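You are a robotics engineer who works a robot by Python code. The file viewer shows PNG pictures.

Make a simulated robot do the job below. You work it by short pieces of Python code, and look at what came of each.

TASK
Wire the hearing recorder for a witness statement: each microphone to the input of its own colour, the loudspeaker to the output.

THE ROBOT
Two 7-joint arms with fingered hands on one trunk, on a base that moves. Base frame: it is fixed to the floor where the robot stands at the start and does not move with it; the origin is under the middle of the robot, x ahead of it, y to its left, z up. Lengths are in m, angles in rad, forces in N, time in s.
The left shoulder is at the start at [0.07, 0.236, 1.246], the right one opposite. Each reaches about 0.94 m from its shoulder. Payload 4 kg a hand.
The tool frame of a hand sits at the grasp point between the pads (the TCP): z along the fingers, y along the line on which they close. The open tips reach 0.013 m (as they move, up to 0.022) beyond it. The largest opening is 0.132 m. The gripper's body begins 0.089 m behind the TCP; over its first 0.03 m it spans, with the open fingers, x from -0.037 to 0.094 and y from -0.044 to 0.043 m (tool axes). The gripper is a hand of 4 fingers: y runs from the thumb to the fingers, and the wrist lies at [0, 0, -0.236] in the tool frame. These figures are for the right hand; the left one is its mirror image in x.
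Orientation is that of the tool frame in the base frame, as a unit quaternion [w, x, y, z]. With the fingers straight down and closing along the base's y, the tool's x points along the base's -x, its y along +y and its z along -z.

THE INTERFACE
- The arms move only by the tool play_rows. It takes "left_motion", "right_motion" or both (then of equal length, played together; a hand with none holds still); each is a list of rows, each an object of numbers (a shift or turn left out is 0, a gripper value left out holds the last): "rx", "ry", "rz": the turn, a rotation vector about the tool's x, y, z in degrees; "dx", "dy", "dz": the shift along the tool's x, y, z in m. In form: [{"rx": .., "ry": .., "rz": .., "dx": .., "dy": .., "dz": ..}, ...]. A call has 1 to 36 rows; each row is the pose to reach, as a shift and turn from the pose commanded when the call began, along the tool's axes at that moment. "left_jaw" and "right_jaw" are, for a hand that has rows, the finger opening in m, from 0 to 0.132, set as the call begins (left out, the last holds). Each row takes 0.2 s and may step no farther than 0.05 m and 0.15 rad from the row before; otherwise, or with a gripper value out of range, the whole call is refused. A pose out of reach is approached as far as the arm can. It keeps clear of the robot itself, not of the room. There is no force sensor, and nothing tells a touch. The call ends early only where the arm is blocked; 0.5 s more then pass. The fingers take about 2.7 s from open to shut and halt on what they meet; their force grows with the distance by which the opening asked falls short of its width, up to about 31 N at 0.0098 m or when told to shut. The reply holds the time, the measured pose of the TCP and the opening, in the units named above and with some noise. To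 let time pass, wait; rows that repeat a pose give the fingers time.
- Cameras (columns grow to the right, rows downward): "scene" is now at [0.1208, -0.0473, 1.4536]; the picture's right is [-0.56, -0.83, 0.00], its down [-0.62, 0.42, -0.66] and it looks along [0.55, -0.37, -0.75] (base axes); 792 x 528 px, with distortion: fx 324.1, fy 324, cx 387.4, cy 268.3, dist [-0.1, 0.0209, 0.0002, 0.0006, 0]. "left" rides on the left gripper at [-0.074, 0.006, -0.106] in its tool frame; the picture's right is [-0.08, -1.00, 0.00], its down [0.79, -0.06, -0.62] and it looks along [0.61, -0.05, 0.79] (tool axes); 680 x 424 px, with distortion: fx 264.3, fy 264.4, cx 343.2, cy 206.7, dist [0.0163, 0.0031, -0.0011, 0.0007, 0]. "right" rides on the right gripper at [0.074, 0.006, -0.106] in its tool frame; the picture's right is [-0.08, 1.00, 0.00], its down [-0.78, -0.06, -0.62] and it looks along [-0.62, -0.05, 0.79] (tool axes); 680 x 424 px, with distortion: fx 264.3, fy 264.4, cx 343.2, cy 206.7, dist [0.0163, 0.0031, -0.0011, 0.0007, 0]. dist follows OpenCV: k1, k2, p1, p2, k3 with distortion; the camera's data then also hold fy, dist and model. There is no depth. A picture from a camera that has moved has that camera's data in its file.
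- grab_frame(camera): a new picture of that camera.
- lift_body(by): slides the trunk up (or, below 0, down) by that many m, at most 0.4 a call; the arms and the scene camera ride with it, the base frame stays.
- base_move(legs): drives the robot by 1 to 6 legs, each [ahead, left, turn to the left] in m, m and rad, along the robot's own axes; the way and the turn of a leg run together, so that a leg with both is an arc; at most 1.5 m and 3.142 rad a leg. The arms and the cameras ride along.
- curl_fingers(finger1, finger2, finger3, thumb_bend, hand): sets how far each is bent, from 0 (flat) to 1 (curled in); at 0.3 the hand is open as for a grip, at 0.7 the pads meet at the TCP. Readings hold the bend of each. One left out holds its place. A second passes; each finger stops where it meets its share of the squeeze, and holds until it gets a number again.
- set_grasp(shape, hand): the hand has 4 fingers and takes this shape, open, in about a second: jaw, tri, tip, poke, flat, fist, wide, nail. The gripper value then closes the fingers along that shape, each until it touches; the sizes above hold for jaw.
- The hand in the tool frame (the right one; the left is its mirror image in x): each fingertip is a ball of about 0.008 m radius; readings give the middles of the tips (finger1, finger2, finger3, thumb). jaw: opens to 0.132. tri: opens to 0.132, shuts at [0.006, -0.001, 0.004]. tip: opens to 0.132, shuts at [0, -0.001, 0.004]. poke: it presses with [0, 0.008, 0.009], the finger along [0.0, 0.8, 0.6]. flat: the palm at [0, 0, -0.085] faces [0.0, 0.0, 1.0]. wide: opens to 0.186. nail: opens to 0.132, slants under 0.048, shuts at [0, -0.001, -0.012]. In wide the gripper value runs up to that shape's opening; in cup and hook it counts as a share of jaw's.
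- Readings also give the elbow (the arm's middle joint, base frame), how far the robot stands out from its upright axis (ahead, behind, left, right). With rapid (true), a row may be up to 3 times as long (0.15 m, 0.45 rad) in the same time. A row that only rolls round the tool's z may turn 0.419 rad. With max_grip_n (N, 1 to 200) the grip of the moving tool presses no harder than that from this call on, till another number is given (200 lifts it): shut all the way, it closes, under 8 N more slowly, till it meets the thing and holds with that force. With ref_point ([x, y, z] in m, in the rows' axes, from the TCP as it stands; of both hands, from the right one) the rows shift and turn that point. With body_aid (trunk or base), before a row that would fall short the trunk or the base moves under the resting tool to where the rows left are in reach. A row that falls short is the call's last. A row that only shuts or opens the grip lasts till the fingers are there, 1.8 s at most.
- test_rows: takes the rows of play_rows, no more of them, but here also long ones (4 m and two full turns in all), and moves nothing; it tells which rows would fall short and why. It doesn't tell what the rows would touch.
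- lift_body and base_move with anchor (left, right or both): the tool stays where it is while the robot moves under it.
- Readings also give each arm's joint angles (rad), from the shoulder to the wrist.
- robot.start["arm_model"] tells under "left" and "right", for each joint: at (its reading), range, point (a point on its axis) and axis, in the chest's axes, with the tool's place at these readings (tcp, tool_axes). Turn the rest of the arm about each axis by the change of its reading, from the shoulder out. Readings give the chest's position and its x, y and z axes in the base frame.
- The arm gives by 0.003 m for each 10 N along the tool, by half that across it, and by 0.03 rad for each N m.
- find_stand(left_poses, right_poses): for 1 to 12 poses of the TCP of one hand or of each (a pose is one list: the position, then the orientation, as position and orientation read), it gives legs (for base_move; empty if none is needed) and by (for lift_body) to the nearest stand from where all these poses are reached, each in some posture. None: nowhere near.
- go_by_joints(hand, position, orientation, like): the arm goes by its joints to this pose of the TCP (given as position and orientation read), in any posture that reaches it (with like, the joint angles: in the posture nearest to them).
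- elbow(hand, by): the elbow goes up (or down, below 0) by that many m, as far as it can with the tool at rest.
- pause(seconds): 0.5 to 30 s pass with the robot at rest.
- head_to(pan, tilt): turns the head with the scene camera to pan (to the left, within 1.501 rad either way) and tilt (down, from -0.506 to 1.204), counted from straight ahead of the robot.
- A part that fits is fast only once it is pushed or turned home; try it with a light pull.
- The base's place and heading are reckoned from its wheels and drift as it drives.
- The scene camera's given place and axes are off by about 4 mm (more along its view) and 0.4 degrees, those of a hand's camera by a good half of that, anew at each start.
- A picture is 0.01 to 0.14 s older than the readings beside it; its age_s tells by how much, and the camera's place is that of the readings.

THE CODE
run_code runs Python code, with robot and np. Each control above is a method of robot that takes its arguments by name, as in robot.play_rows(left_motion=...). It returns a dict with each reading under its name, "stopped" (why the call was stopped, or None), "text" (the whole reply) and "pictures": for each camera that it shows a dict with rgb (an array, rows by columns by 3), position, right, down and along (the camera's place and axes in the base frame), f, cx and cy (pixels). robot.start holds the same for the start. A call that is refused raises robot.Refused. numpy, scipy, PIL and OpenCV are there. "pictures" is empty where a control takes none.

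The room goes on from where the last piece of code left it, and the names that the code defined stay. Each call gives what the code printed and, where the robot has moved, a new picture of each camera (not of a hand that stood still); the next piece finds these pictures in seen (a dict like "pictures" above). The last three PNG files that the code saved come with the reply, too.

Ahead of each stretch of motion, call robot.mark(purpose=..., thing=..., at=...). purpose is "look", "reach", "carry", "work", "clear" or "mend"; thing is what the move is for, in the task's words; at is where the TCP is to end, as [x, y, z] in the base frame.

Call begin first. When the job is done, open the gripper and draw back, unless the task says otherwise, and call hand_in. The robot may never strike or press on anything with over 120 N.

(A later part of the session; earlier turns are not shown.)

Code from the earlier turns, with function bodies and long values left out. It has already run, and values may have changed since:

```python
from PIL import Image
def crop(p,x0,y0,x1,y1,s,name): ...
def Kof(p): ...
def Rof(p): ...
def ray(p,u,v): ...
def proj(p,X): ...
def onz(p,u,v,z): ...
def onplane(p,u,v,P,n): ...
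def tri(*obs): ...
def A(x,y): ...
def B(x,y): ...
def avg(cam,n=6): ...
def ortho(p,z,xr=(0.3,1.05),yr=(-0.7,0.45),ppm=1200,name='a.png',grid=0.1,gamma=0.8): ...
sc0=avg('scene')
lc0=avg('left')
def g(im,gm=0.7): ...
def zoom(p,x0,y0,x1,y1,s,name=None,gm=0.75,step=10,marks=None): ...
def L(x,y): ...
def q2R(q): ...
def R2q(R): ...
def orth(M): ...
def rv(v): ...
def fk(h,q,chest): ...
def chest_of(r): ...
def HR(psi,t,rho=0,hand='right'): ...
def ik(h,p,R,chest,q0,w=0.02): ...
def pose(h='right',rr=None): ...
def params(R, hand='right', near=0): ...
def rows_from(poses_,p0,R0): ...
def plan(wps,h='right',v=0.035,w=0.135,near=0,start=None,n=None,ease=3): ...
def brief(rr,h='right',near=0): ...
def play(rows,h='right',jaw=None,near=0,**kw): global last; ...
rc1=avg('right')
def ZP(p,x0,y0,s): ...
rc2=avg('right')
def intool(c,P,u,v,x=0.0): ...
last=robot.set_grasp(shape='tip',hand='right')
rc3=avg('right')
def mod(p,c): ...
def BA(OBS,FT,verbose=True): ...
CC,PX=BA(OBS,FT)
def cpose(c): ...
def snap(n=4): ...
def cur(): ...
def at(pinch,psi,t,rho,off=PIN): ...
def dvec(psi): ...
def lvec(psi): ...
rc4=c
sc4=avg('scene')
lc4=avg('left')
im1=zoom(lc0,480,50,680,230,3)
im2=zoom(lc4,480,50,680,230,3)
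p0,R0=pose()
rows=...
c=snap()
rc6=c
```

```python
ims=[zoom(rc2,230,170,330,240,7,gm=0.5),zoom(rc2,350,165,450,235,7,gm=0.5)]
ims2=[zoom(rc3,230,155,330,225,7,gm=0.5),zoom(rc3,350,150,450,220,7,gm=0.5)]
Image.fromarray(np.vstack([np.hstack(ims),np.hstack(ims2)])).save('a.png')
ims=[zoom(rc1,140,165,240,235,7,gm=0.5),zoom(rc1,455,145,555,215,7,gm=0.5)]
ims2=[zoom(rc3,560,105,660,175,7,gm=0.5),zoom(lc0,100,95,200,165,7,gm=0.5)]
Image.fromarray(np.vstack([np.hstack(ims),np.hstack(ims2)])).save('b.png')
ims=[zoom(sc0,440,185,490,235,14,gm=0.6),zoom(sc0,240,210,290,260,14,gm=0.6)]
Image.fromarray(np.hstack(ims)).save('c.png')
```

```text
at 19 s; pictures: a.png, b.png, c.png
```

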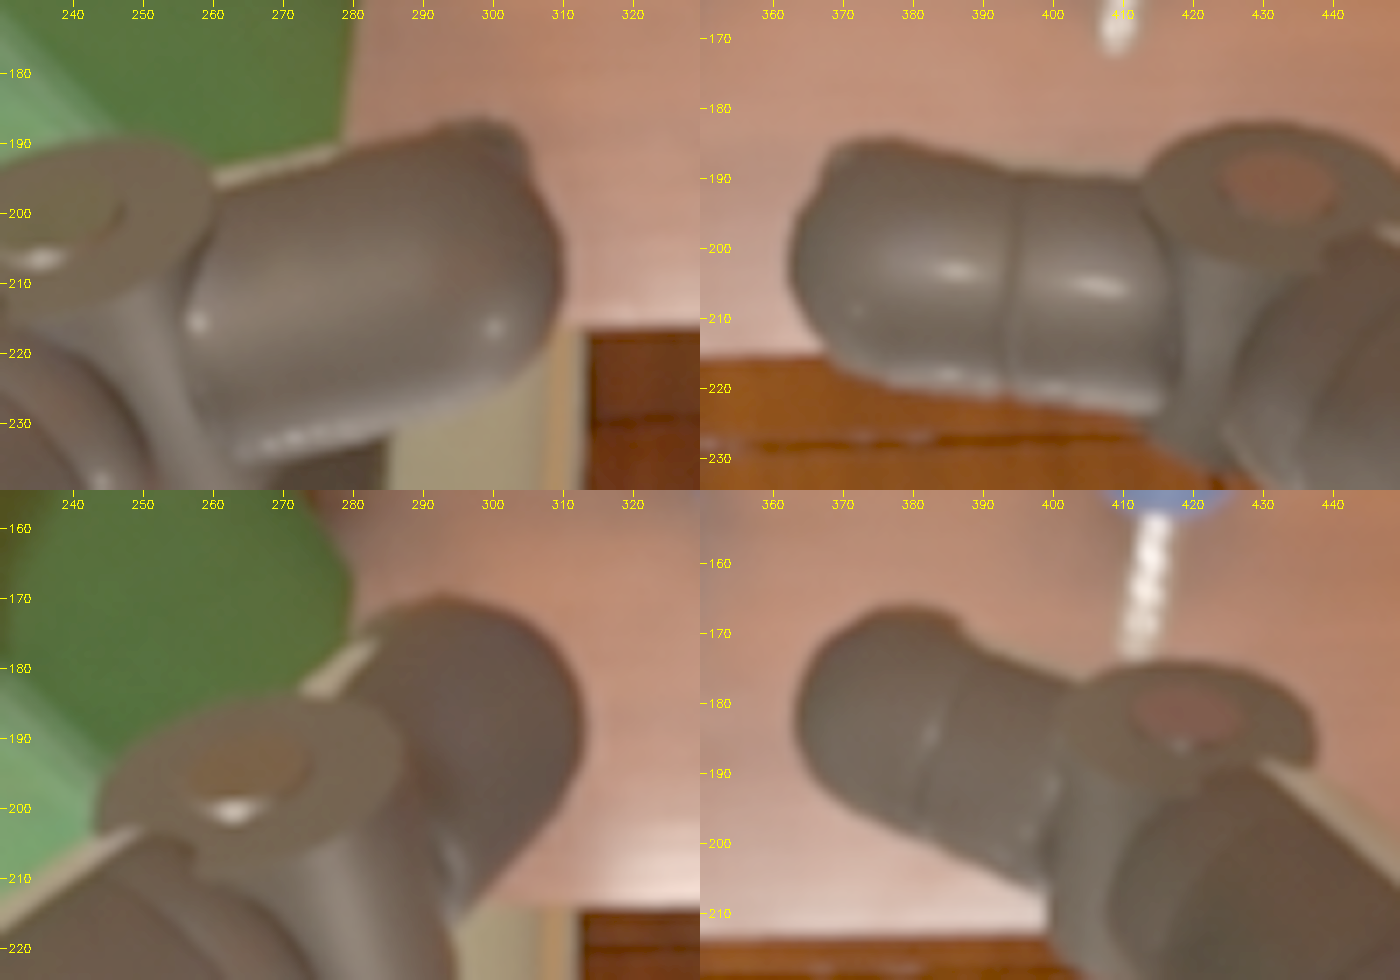

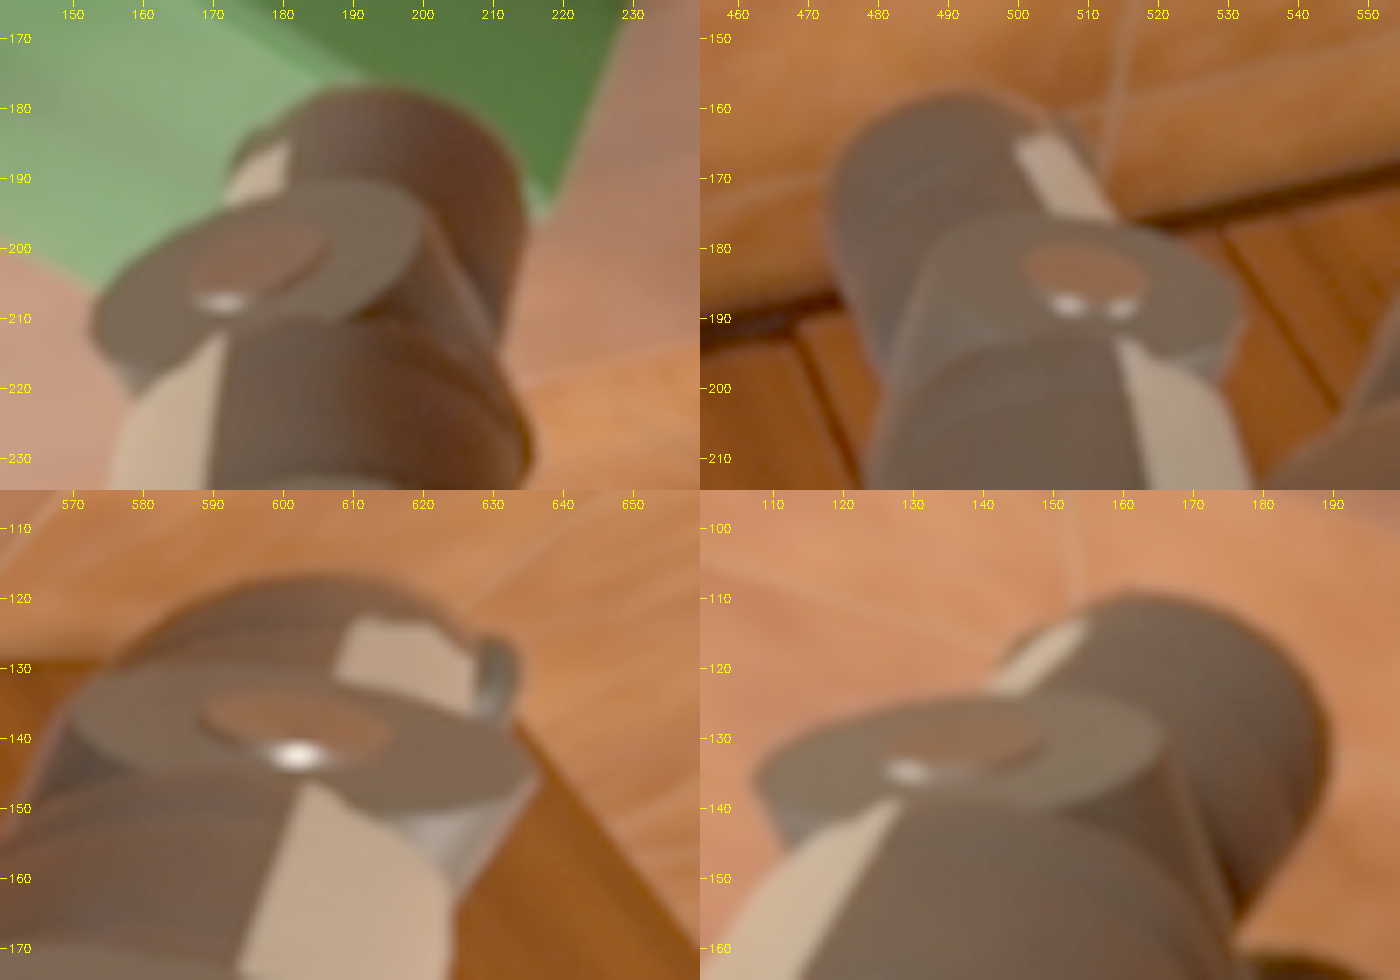

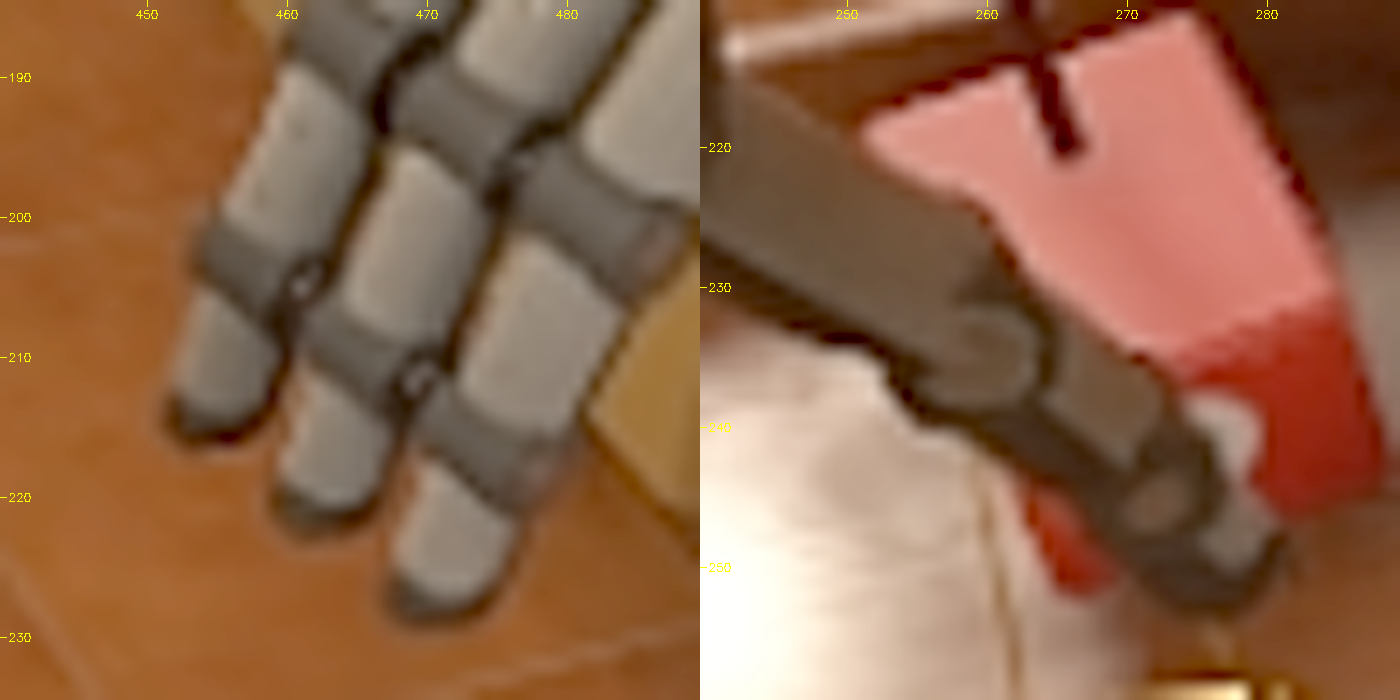

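```python
zoom(rc6,280,45,450,180,7,'a.png')
c6=mod(rc6,CC)
print(proj(c6,[PX[k] for k in ('Ltip','Lback','Lrel','Rtip','Rback','Rrel')]))
```

```text
[[327.0044 171.6683]
 [304.7811  96.8737]
 [299.1173  78.7703]
 [411.395  161.6321]
 [413.9997  80.5332]
 [415.0405  60.7454]]
at 19 s; pictures: a.png
```

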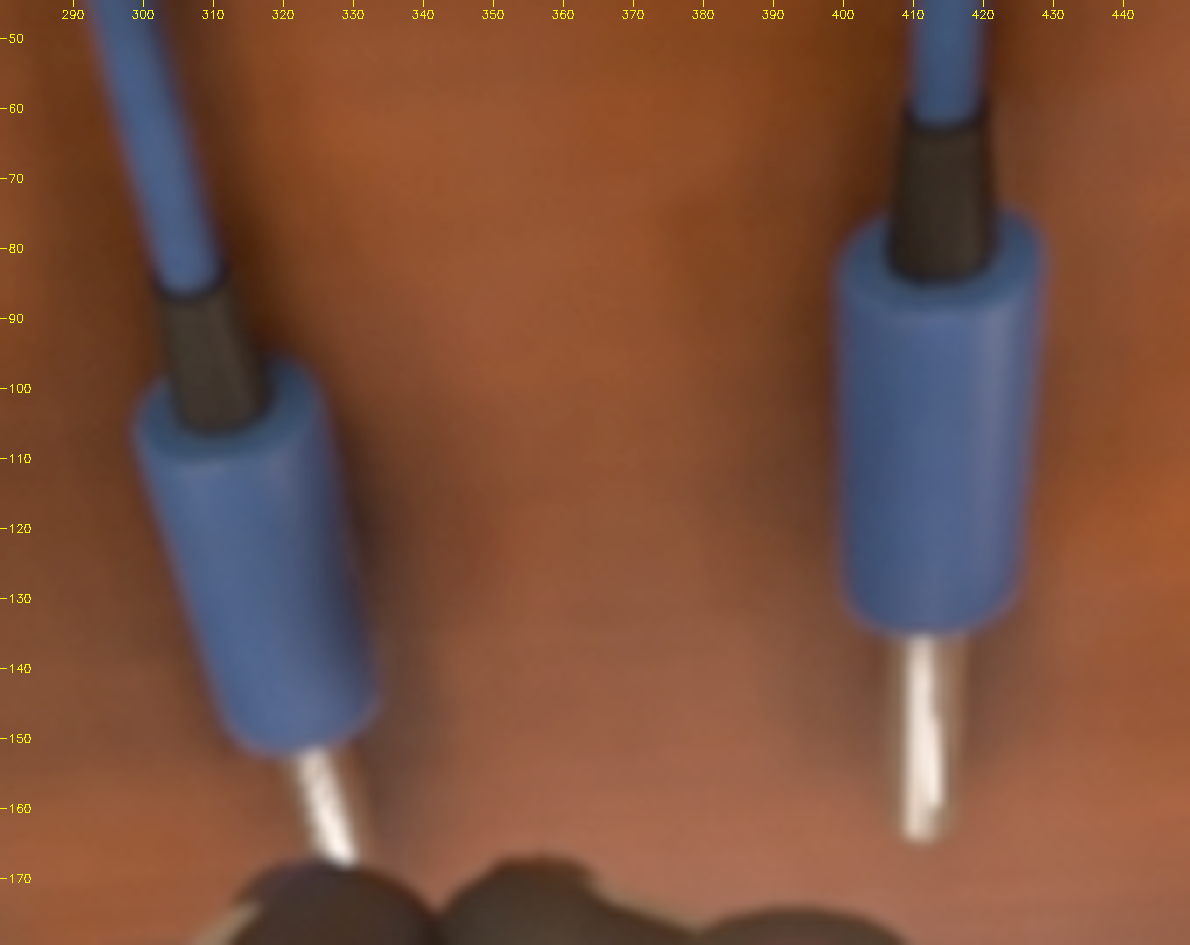

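```python
a6=ZP(c6,280,45,7)
Lb=onz(*a6(229,410),0.8058);Lr=onz(*a6(188,280),0.8058);Lp=onz(*a6(338,850),0.8058)
d=Lp-Lr;psi=np.degrees(np.arctan2(d[1],d[0]));print(Lb,Lr,Lp,psi, onz(*a6(941,258),0.8058))
robot.mark(purpose='mend',thing='plug of the blue lead',at=[0.495,-0.38,0.815])
P=Lb+0.012*dvec(psi)+0.001*lvec(psi);P[2]=0.8090
w=[at(P+[-0.002,-0.002,0.02],psi,15,1),at(P,psi,15,2)]
rows,ps=plan(w,near=170,v=0.010,start=pose());print(len(rows),w[-1])
play(rows,near=170,jaw=0.022)
c=snap();print(c['tool'][0],params(c['tool'][1],near=170));rc7=c
zoom(c,120,60,520,300,3,'a.png',step=20)
```

```text
[ 0.5028 -0.3789  0.8058] [ 0.5127 -0.3802  0.8058] [ 0.4574 -0.3701  0.8058] 169.6834150625602 [ 0.497  -0.4286  0.8058]
7 [np.float64(0.4917294899637044), np.float64(-0.37971939904614327), np.float64(0.8137034185632009), np.float64(169.6834150625602), 15, 2]
t 21.1 stopped None right [ 0.4911 -0.3798  0.8197] [169.5  14.4   0.3] w 0.0226 q [1.745, 0.801, -2.276, 1.461, -1.183, 0.36, -2.339] elbow [0.3263, -0.4708, 1.2682] chest [0.002, -0.002, 1.2433]
  tips [[0.0226, 0.1019, -0.0127], [-0.0001, 0.0194, 0.0045], [-0.023, 0.1018, -0.0129], [0.0009, -0.0205, 0.0031]] [0.01, 0.63, 0.01, 0.63]
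  > right joints allow a turn about the tool's z of: [5.411, -0.698]
[ 0.4932 -0.3797  0.8186] [169.5536  14.3192   0.2745]
at 21 s; pictures: scene, right, a.png
```

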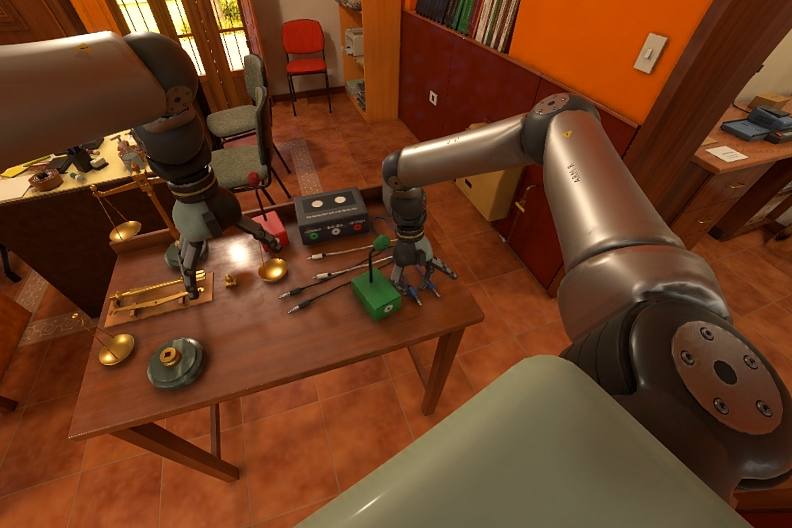

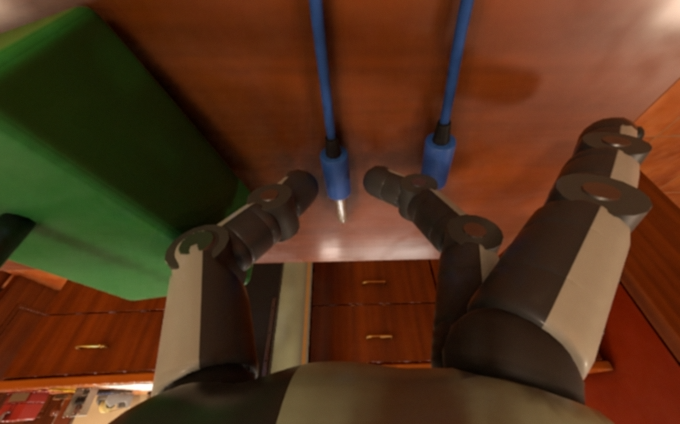

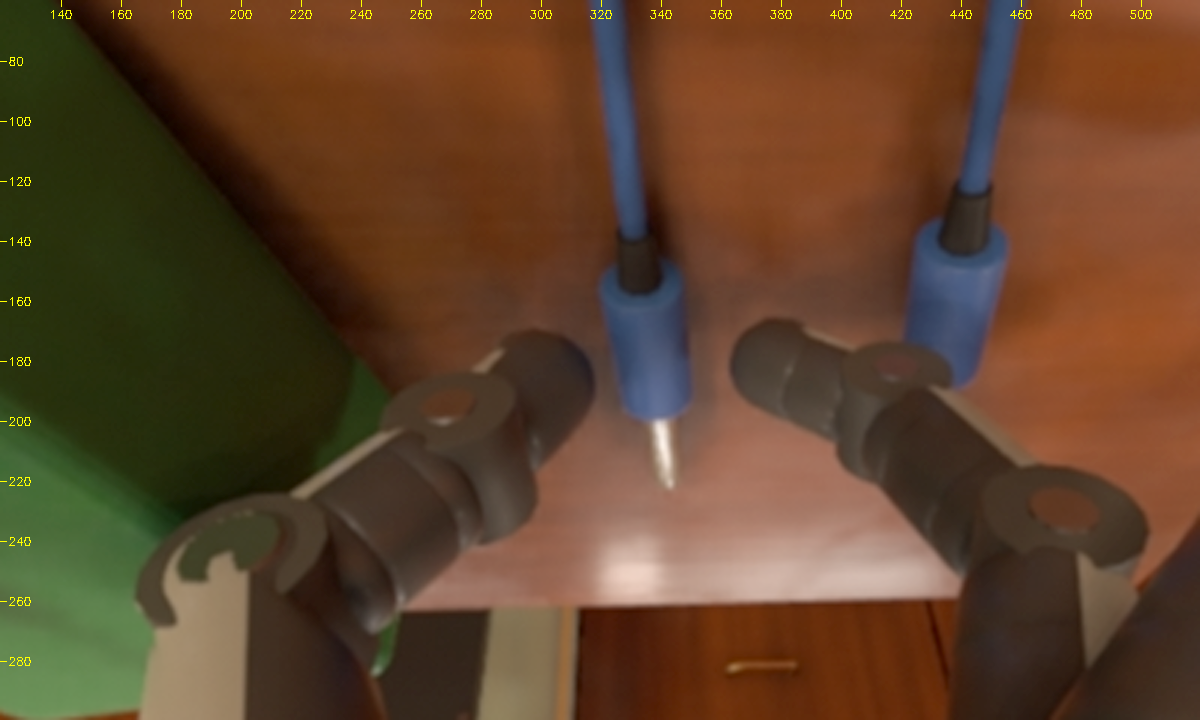

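```python
play([dict(dy=0.002,dz=-0.002),dict(dy=0.004,dz=-0.002),dict(dy=0.005,dz=0.0)],near=170)
c=snap();print(c['tool'][0],params(c['tool'][1],near=170));rc8=c
zoom(c,120,60,520,300,3,'a.png',step=20)
```

```text
t 22.2 stopped None right [ 0.4931 -0.3823  0.8165] [169.5  14.6   1.5] w 0.0206 q [1.74, 0.791, -2.283, 1.449, -1.192, 0.356, -2.337] elbow [0.329, -0.4663, 1.2669] chest [0.004, -0.0012, 1.2432]
  tips [[0.0226, 0.1019, -0.0127], [-0.0001, 0.0194, 0.0045], [-0.023, 0.1018, -0.0129], [0.0003, -0.0199, 0.0036]] [0.01, 0.63, 0.01, 0.64]
  > right joints allow a turn about the tool's z of: [5.411, -0.698]
[ 0.4941 -0.3819  0.8169] [169.4959  14.6683   1.5453]
at 22 s; pictures: scene, right, a.png
```

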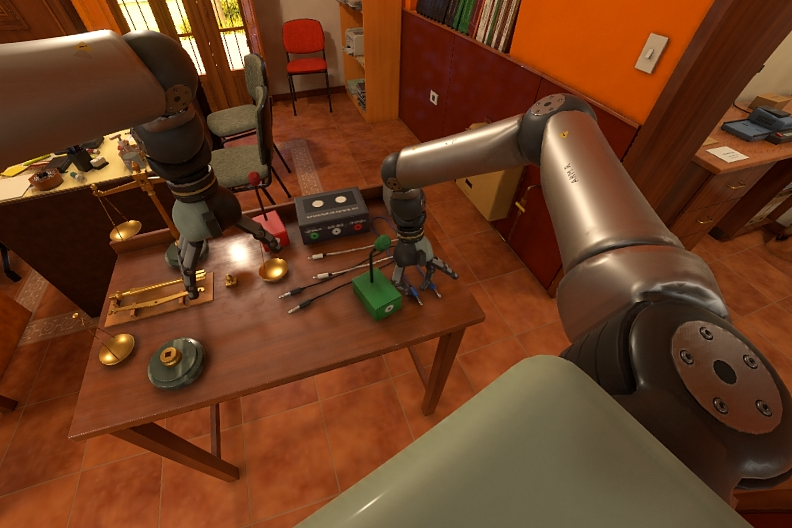

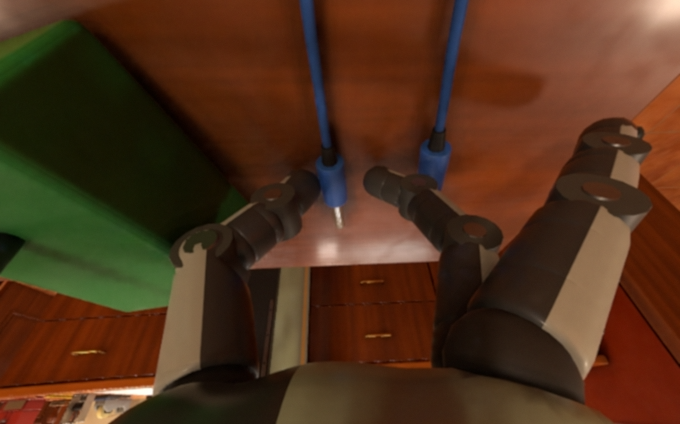

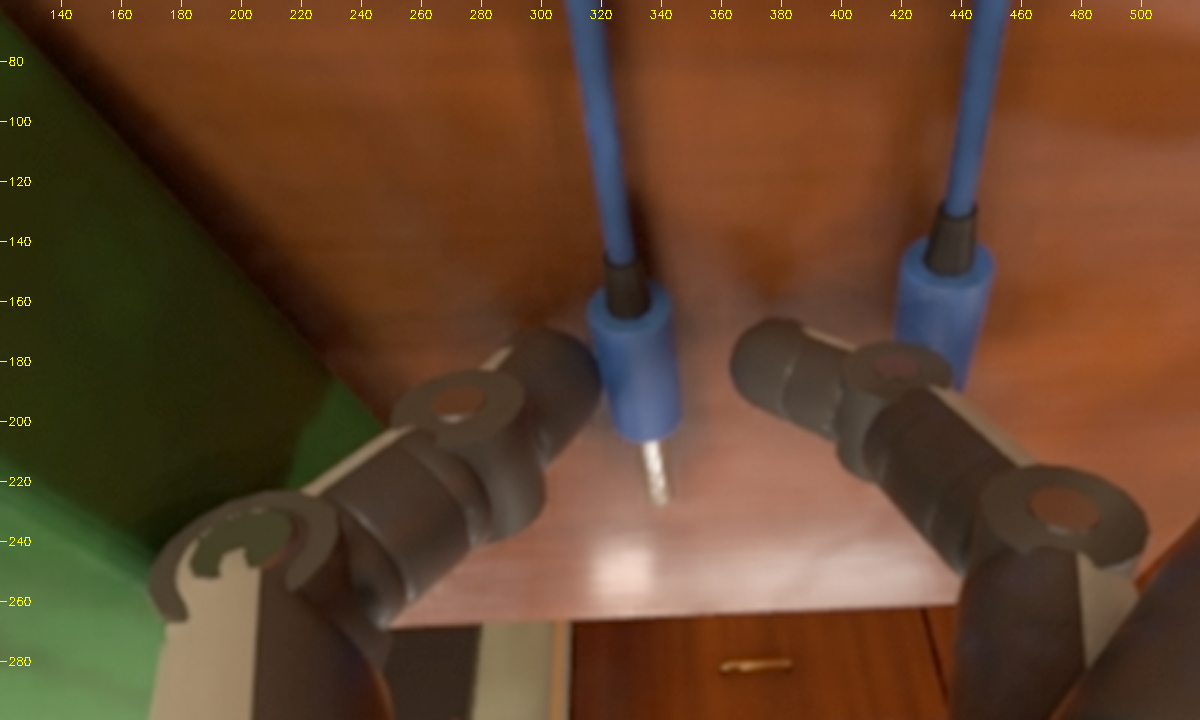

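```python
play([dict(dy=0.0025),dict(dy=0.005)],near=170)
c=snap();print(c['tool'][0],params(c['tool'][1],near=170));rc9=c
zoom(c,120,60,520,300,3,'a.png',step=20)
```

```text
t 23.1 stopped None right [ 0.4929 -0.3858  0.8158] [169.7  14.5   1.6] w 0.0229 q [1.742, 0.796, -2.286, 1.447, -1.192, 0.354, -2.346] elbow [0.3332, -0.467, 1.2669] chest [0.004, -0.0009, 1.2431]
  tips [[0.0226, 0.1019, -0.0127], [-0.0001, 0.0194, 0.0045], [-0.023, 0.1018, -0.0129], [0.0, -0.0218, 0.0037]] [0.01, 0.63, 0.01, 0.63]
  > right joints allow a turn about the tool's z of: [5.411, -0.698]
[ 0.4935 -0.3859  0.8171] [169.6223  14.5986   1.5592]
at 23 s; pictures: scene, right, a.png
```

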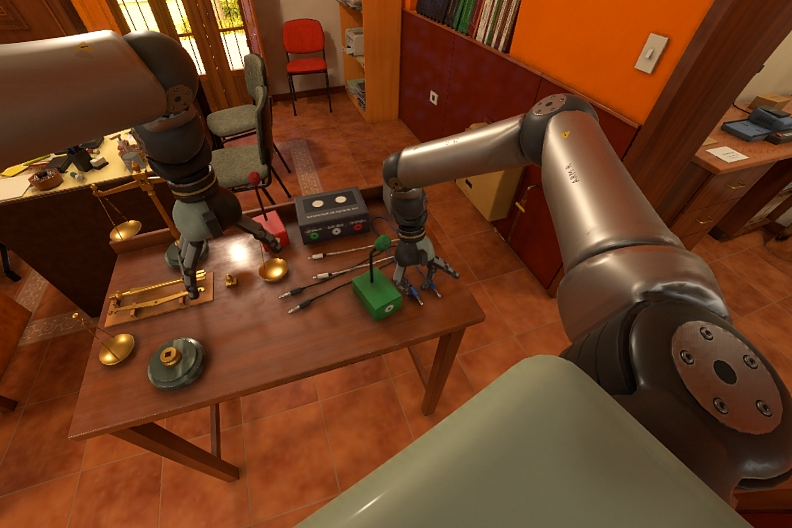

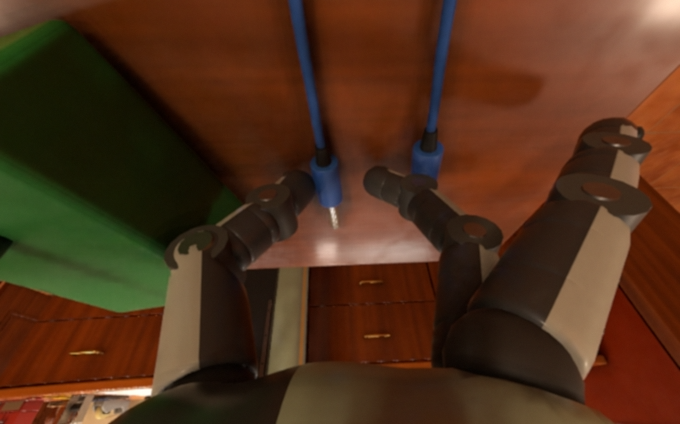

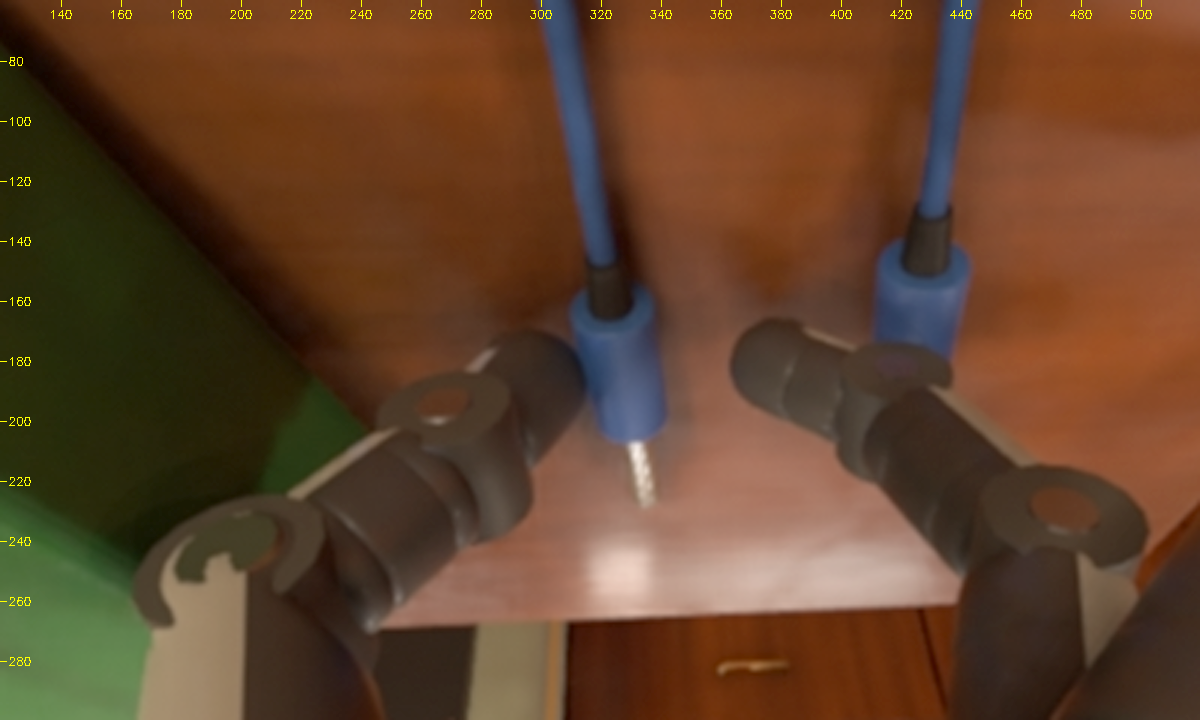

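```python
def wrow(dw,R=None):
    R=pose()[1] if R is None else R
    d=R.T@np.array(dw,float);return dict(dx=float(d[0]),dy=float(d[1]),dz=float(d[2]))
play([wrow([0,0,-0.002]),wrow([0,0,-0.0035])],near=170)
c=snap();print(c['tool'][0],params(c['tool'][1],near=170));rc10=c
zoom(c,220,110,470,260,5,'a.png',step=20)
```

```text
t 24.0 stopped None right [ 0.4923 -0.3857  0.8154] [169.6  14.6   1.3] w 0.0226 q [1.737, 0.794, -2.286, 1.442, -1.187, 0.358, -2.349] elbow [0.329, -0.4641, 1.2656] chest [0.0029, -0.0005, 1.2433]
  tips [[0.0226, 0.1019, -0.0127], [-0.0001, 0.0194, 0.0045], [-0.023, 0.1018, -0.0129], [0.0001, -0.0198, 0.0028]] [0.01, 0.63, 0.01, 0.63]
  > right joints allow a turn about the tool's z of: [5.411, -0.698]
[ 0.492  -0.3853  0.8163] [169.6499  14.682    1.2953]
at 24 s; pictures: scene, a.png
```

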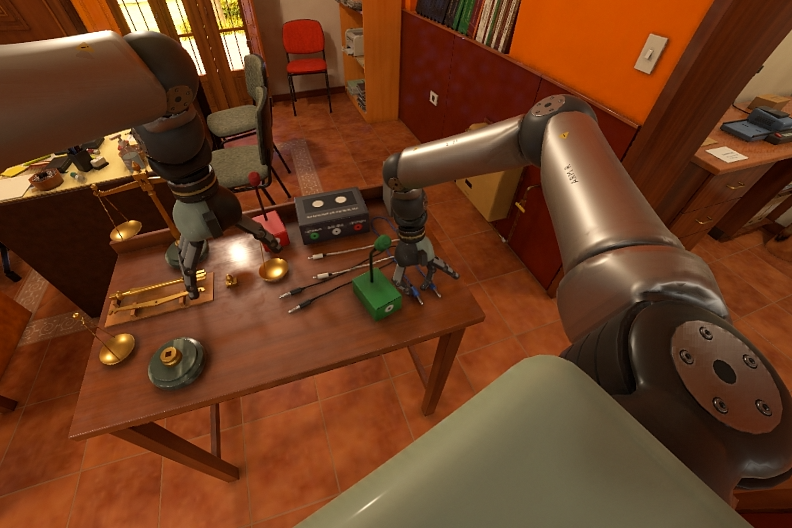

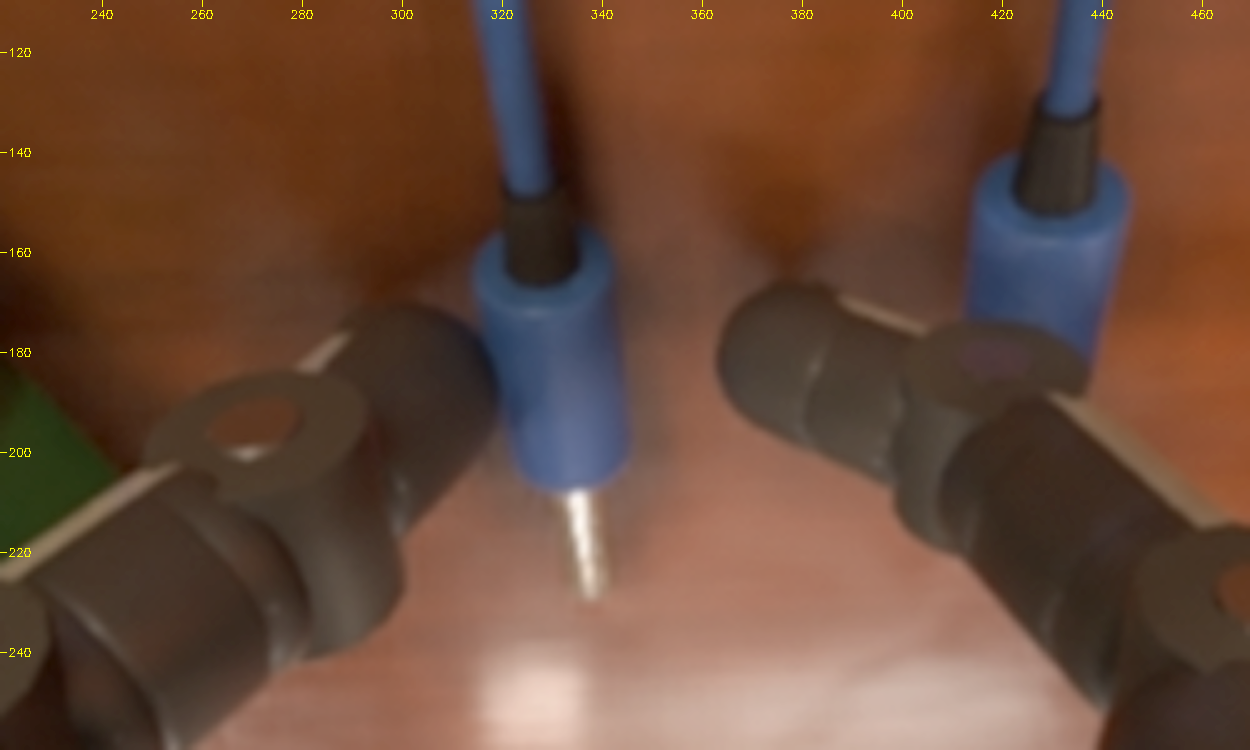

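```python
play([wrow([0,0,0.004])],near=170,jaw=0.0,max_grip_n=5)
c=snap();rc11=c
im1=zoom(c,290,130,400,240,6)
if last['right_width']>0.006 and last['right_width']<0.016:
    robot.mark(purpose='carry',thing='plug of the blue lead',at=[0.428,-0.376,0.819])
    p0,R0=pose()
    rows,ps=plan([[p0[0]-0.01,p0[1]+0.001,p0[2]+0.004,170,14.6,1.5],[0.426,-0.376,p0[2]+0.0045,174,14.6,1.5]],near=170,v=0.014)
    play(rows,near=170)
    c=snap();rc12=c
    Image.fromarray(np.hstack([im1,zoom(c,290,130,400,240,6)])).save('a.png')
else: Image.fromarray(im1).save('a.png')
```

```text
t 24.7 stopped None right [ 0.492  -0.3856  0.8158] [169.7  14.7   1.6] w 0.0139 q [1.742, 0.796, -2.286, 1.447, -1.194, 0.354, -2.346] elbow [0.3316, -0.4674, 1.267] chest [0.0048, -0.0002, 1.2435]
  tips [[0.0226, 0.1019, -0.0127], [0.0004, 0.013, 0.0047], [-0.023, 0.1018, -0.0129], [0.0, -0.0177, 0.0026]] [0.01, 0.67, 0.01, 0.65]
  > right joints allow a turn about the tool's z of: [5.411, -0.698]
t 27.1 stopped None right [ 0.4237 -0.3791  0.8188] [174.   14.9   1.9] w 0.008 q [1.791, 0.942, -2.288, 1.751, -1.215, 0.206, -2.286] elbow [0.2942, -0.5049, 1.2726] chest [0.0043, -0.0021, 1.2427]
  tips [[0.023, 0.0948, -0.0049], [0.0, 0.009, 0.0047], [-0.0231, 0.095, -0.0052], [-0.0002, -0.0161, 0.0031]] [0.09, 0.69, 0.09, 0.66]
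  > right joints allow a turn about the tool's z of: [5.236, -0.698]
at 27 s; pictures: scene, right, a.png
```

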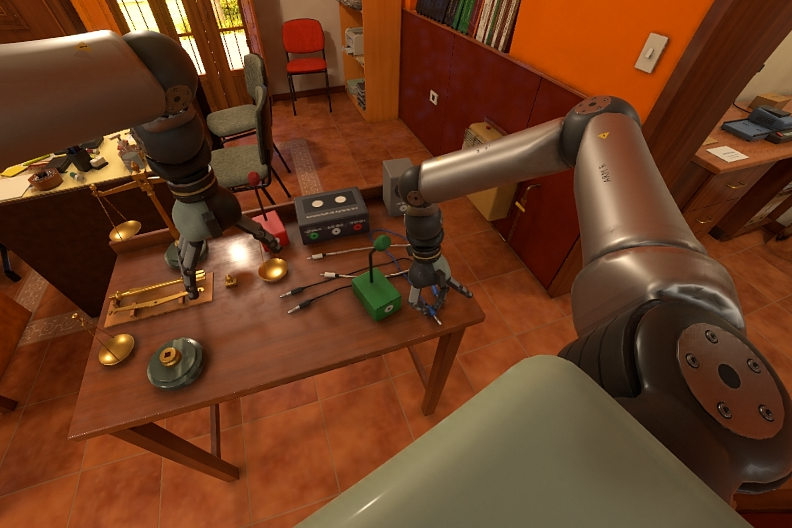

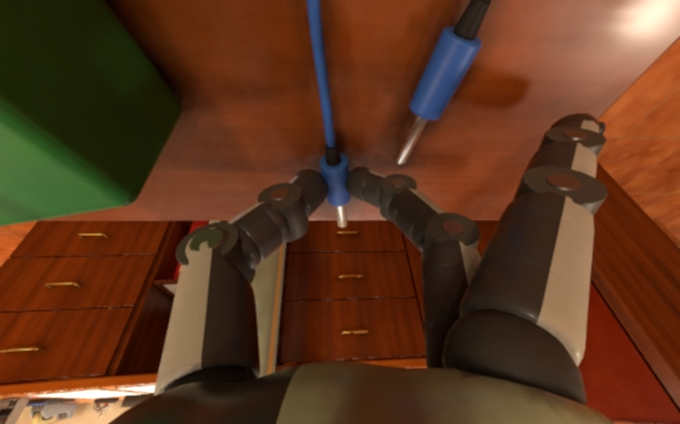

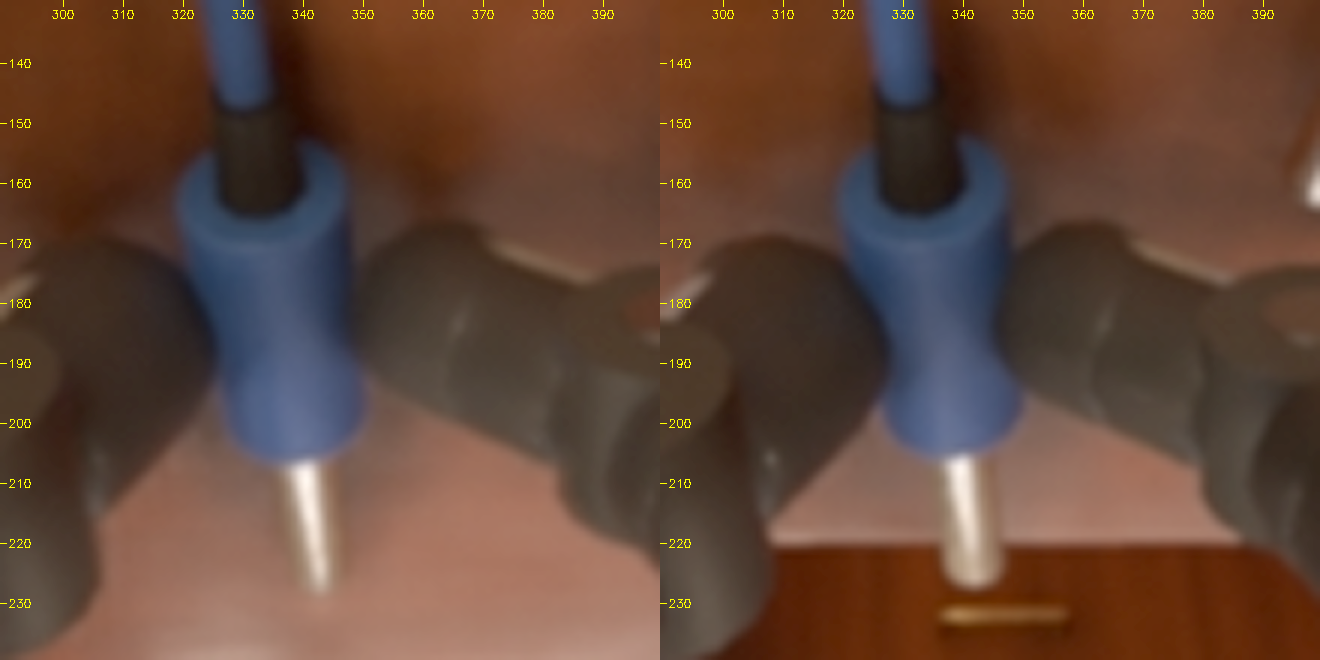

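```python
last=robot.pause(seconds=2.0);brief(last,near=170)
c=snap();rc13=c
Image.fromarray(np.hstack([zoom(rc12,290,130,400,240,6),zoom(c,290,130,400,240,6)])).save('a.png')
sc5=avg('scene');ortho(sc5,0.806,xr=(0.3,0.95),yr=(-0.65,0.05),ppm=1500,name='b.png')
```

```text
t 29.1 stopped None right [ 0.4238 -0.3789  0.8186] [174.   14.9   1.9] w 0.008 q [1.791, 0.941, -2.288, 1.749, -1.215, 0.206, -2.286] elbow [0.2942, -0.5049, 1.2726] chest [0.0044, -0.0021, 1.2427]
  tips [[0.023, 0.0948, -0.0049], [0.0, 0.009, 0.0047], [-0.0231, 0.095, -0.0052], [-0.0002, -0.0161, 0.0031]] [0.09, 0.69, 0.09, 0.66]
at 29 s; pictures: scene, a.png, b.png
```

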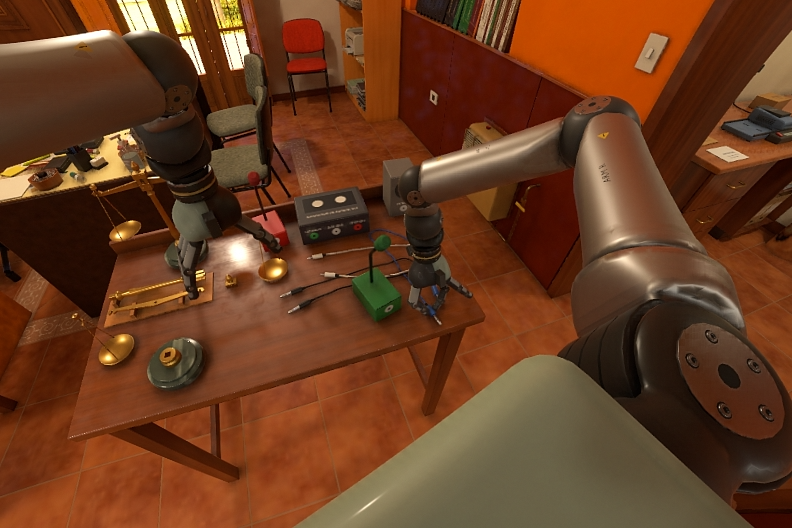

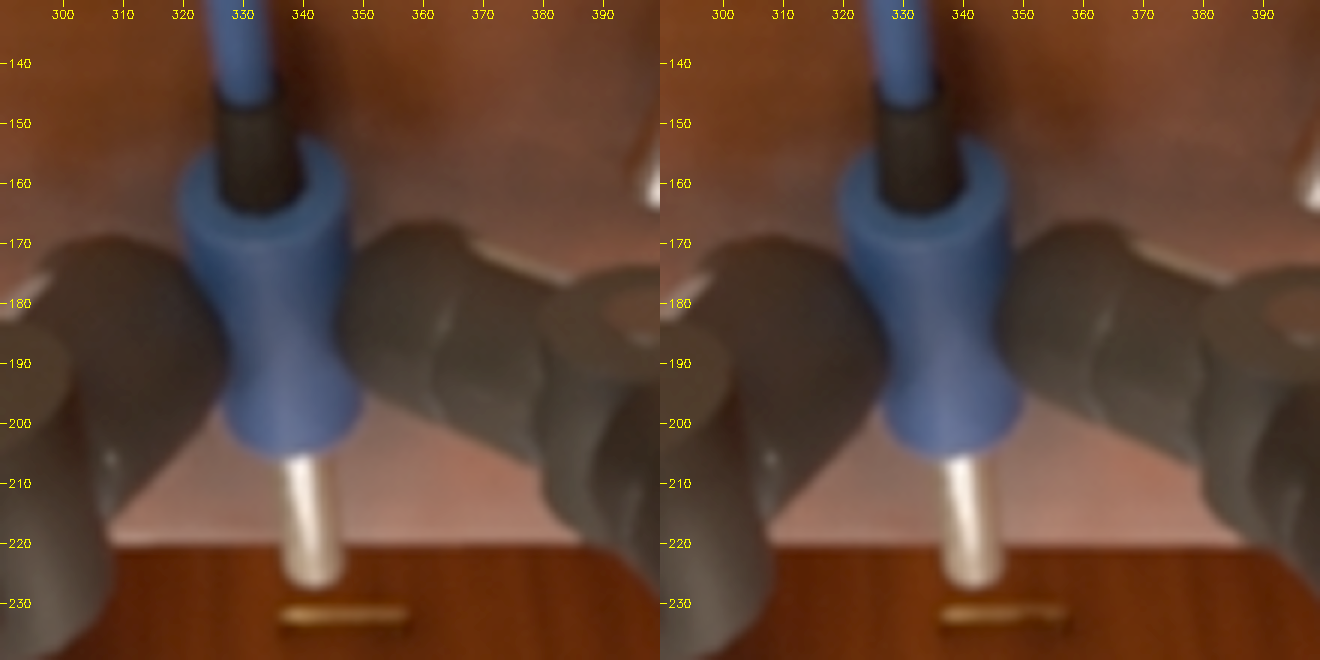

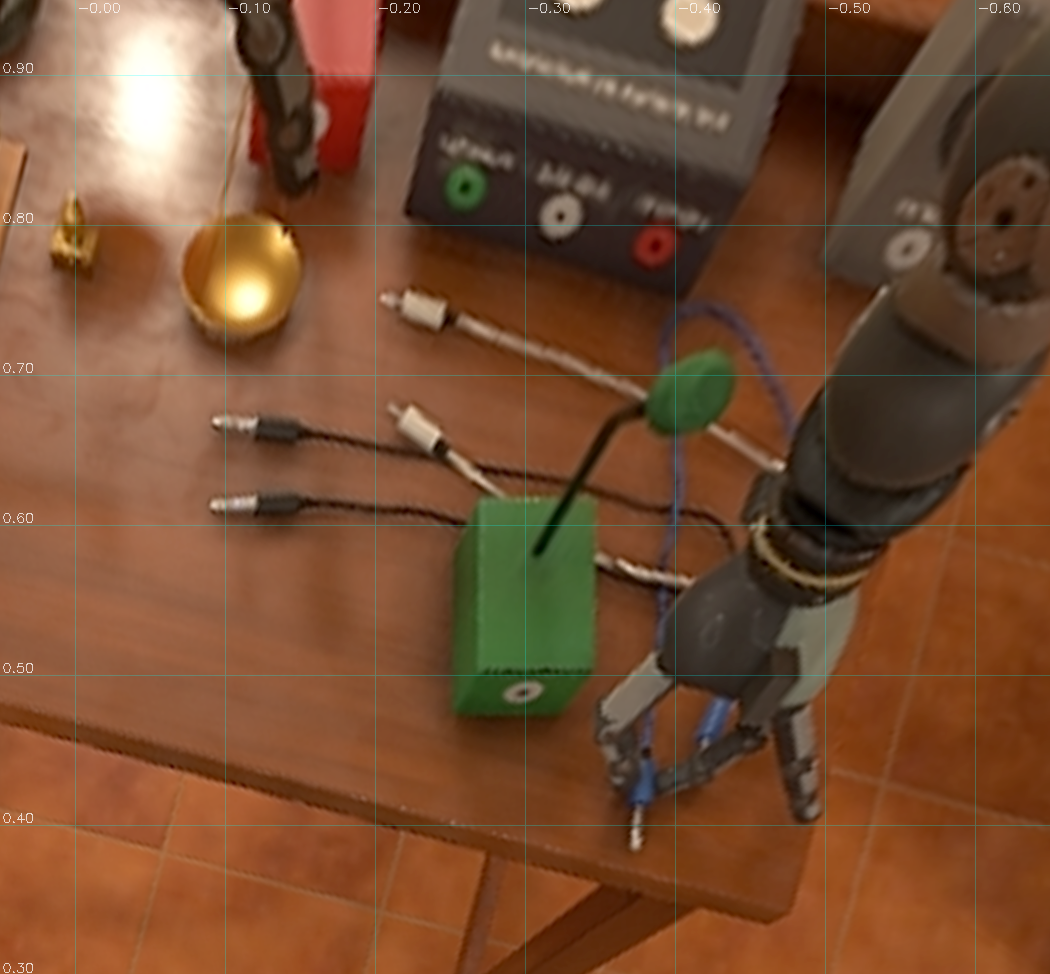

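```python
robot.mark(purpose='carry',thing='plug of the blue lead to the green microphone',at=[0.41,-0.288,0.84])
rows,ps=plan([[0.420,-0.370,0.838,158,15,2],[0.412,-0.335,0.850,95,15,3],[0.408,-0.300,0.846,35,15,4],[0.408,-0.288,0.841,0,15,5]],near=170,v=0.015,w=0.125)
print(len(rows));t=robot.test_rows(right_motion=rows)['text'].split('\n')[0];print(t)
if t.startswith('every'):
    play(rows,near=0)
    c=snap();rc14=c;print(c['tool'][0],params(c['tool'][1]))
    zoom(c,260,130,420,300,6,'a.png')
    sc6=avg('scene');ortho(sc6,0.806,xr=(0.3,0.95),yr=(-0.65,0.05),ppm=1500,name='b.png')
```

```text
28
every row is in reach
t 35.1 stopped None right [ 0.4062 -0.2872  0.8392] [ 0.1 15.1  4.9] w 0.0091 q [1.681, 1.237, -2.098, 2.328, -1.005, -0.44, 0.97] elbow [0.2088, -0.5519, 1.2431] chest [0.0055, -0.0032, 1.241]
  tips [[0.023, 0.0948, -0.0049], [0.0002, 0.009, 0.0044], [-0.0231, 0.095, -0.0052], [-0.0002, -0.0161, 0.0031]] [0.09, 0.7, 0.09, 0.66]
  > right joints allow a turn about the tool's z of: [1.92, -4.014]
[ 0.4063 -0.2866  0.8402] [-0.0594 15.0848  5.0025]
at 35 s; pictures: scene, right, a.png, b.png
```

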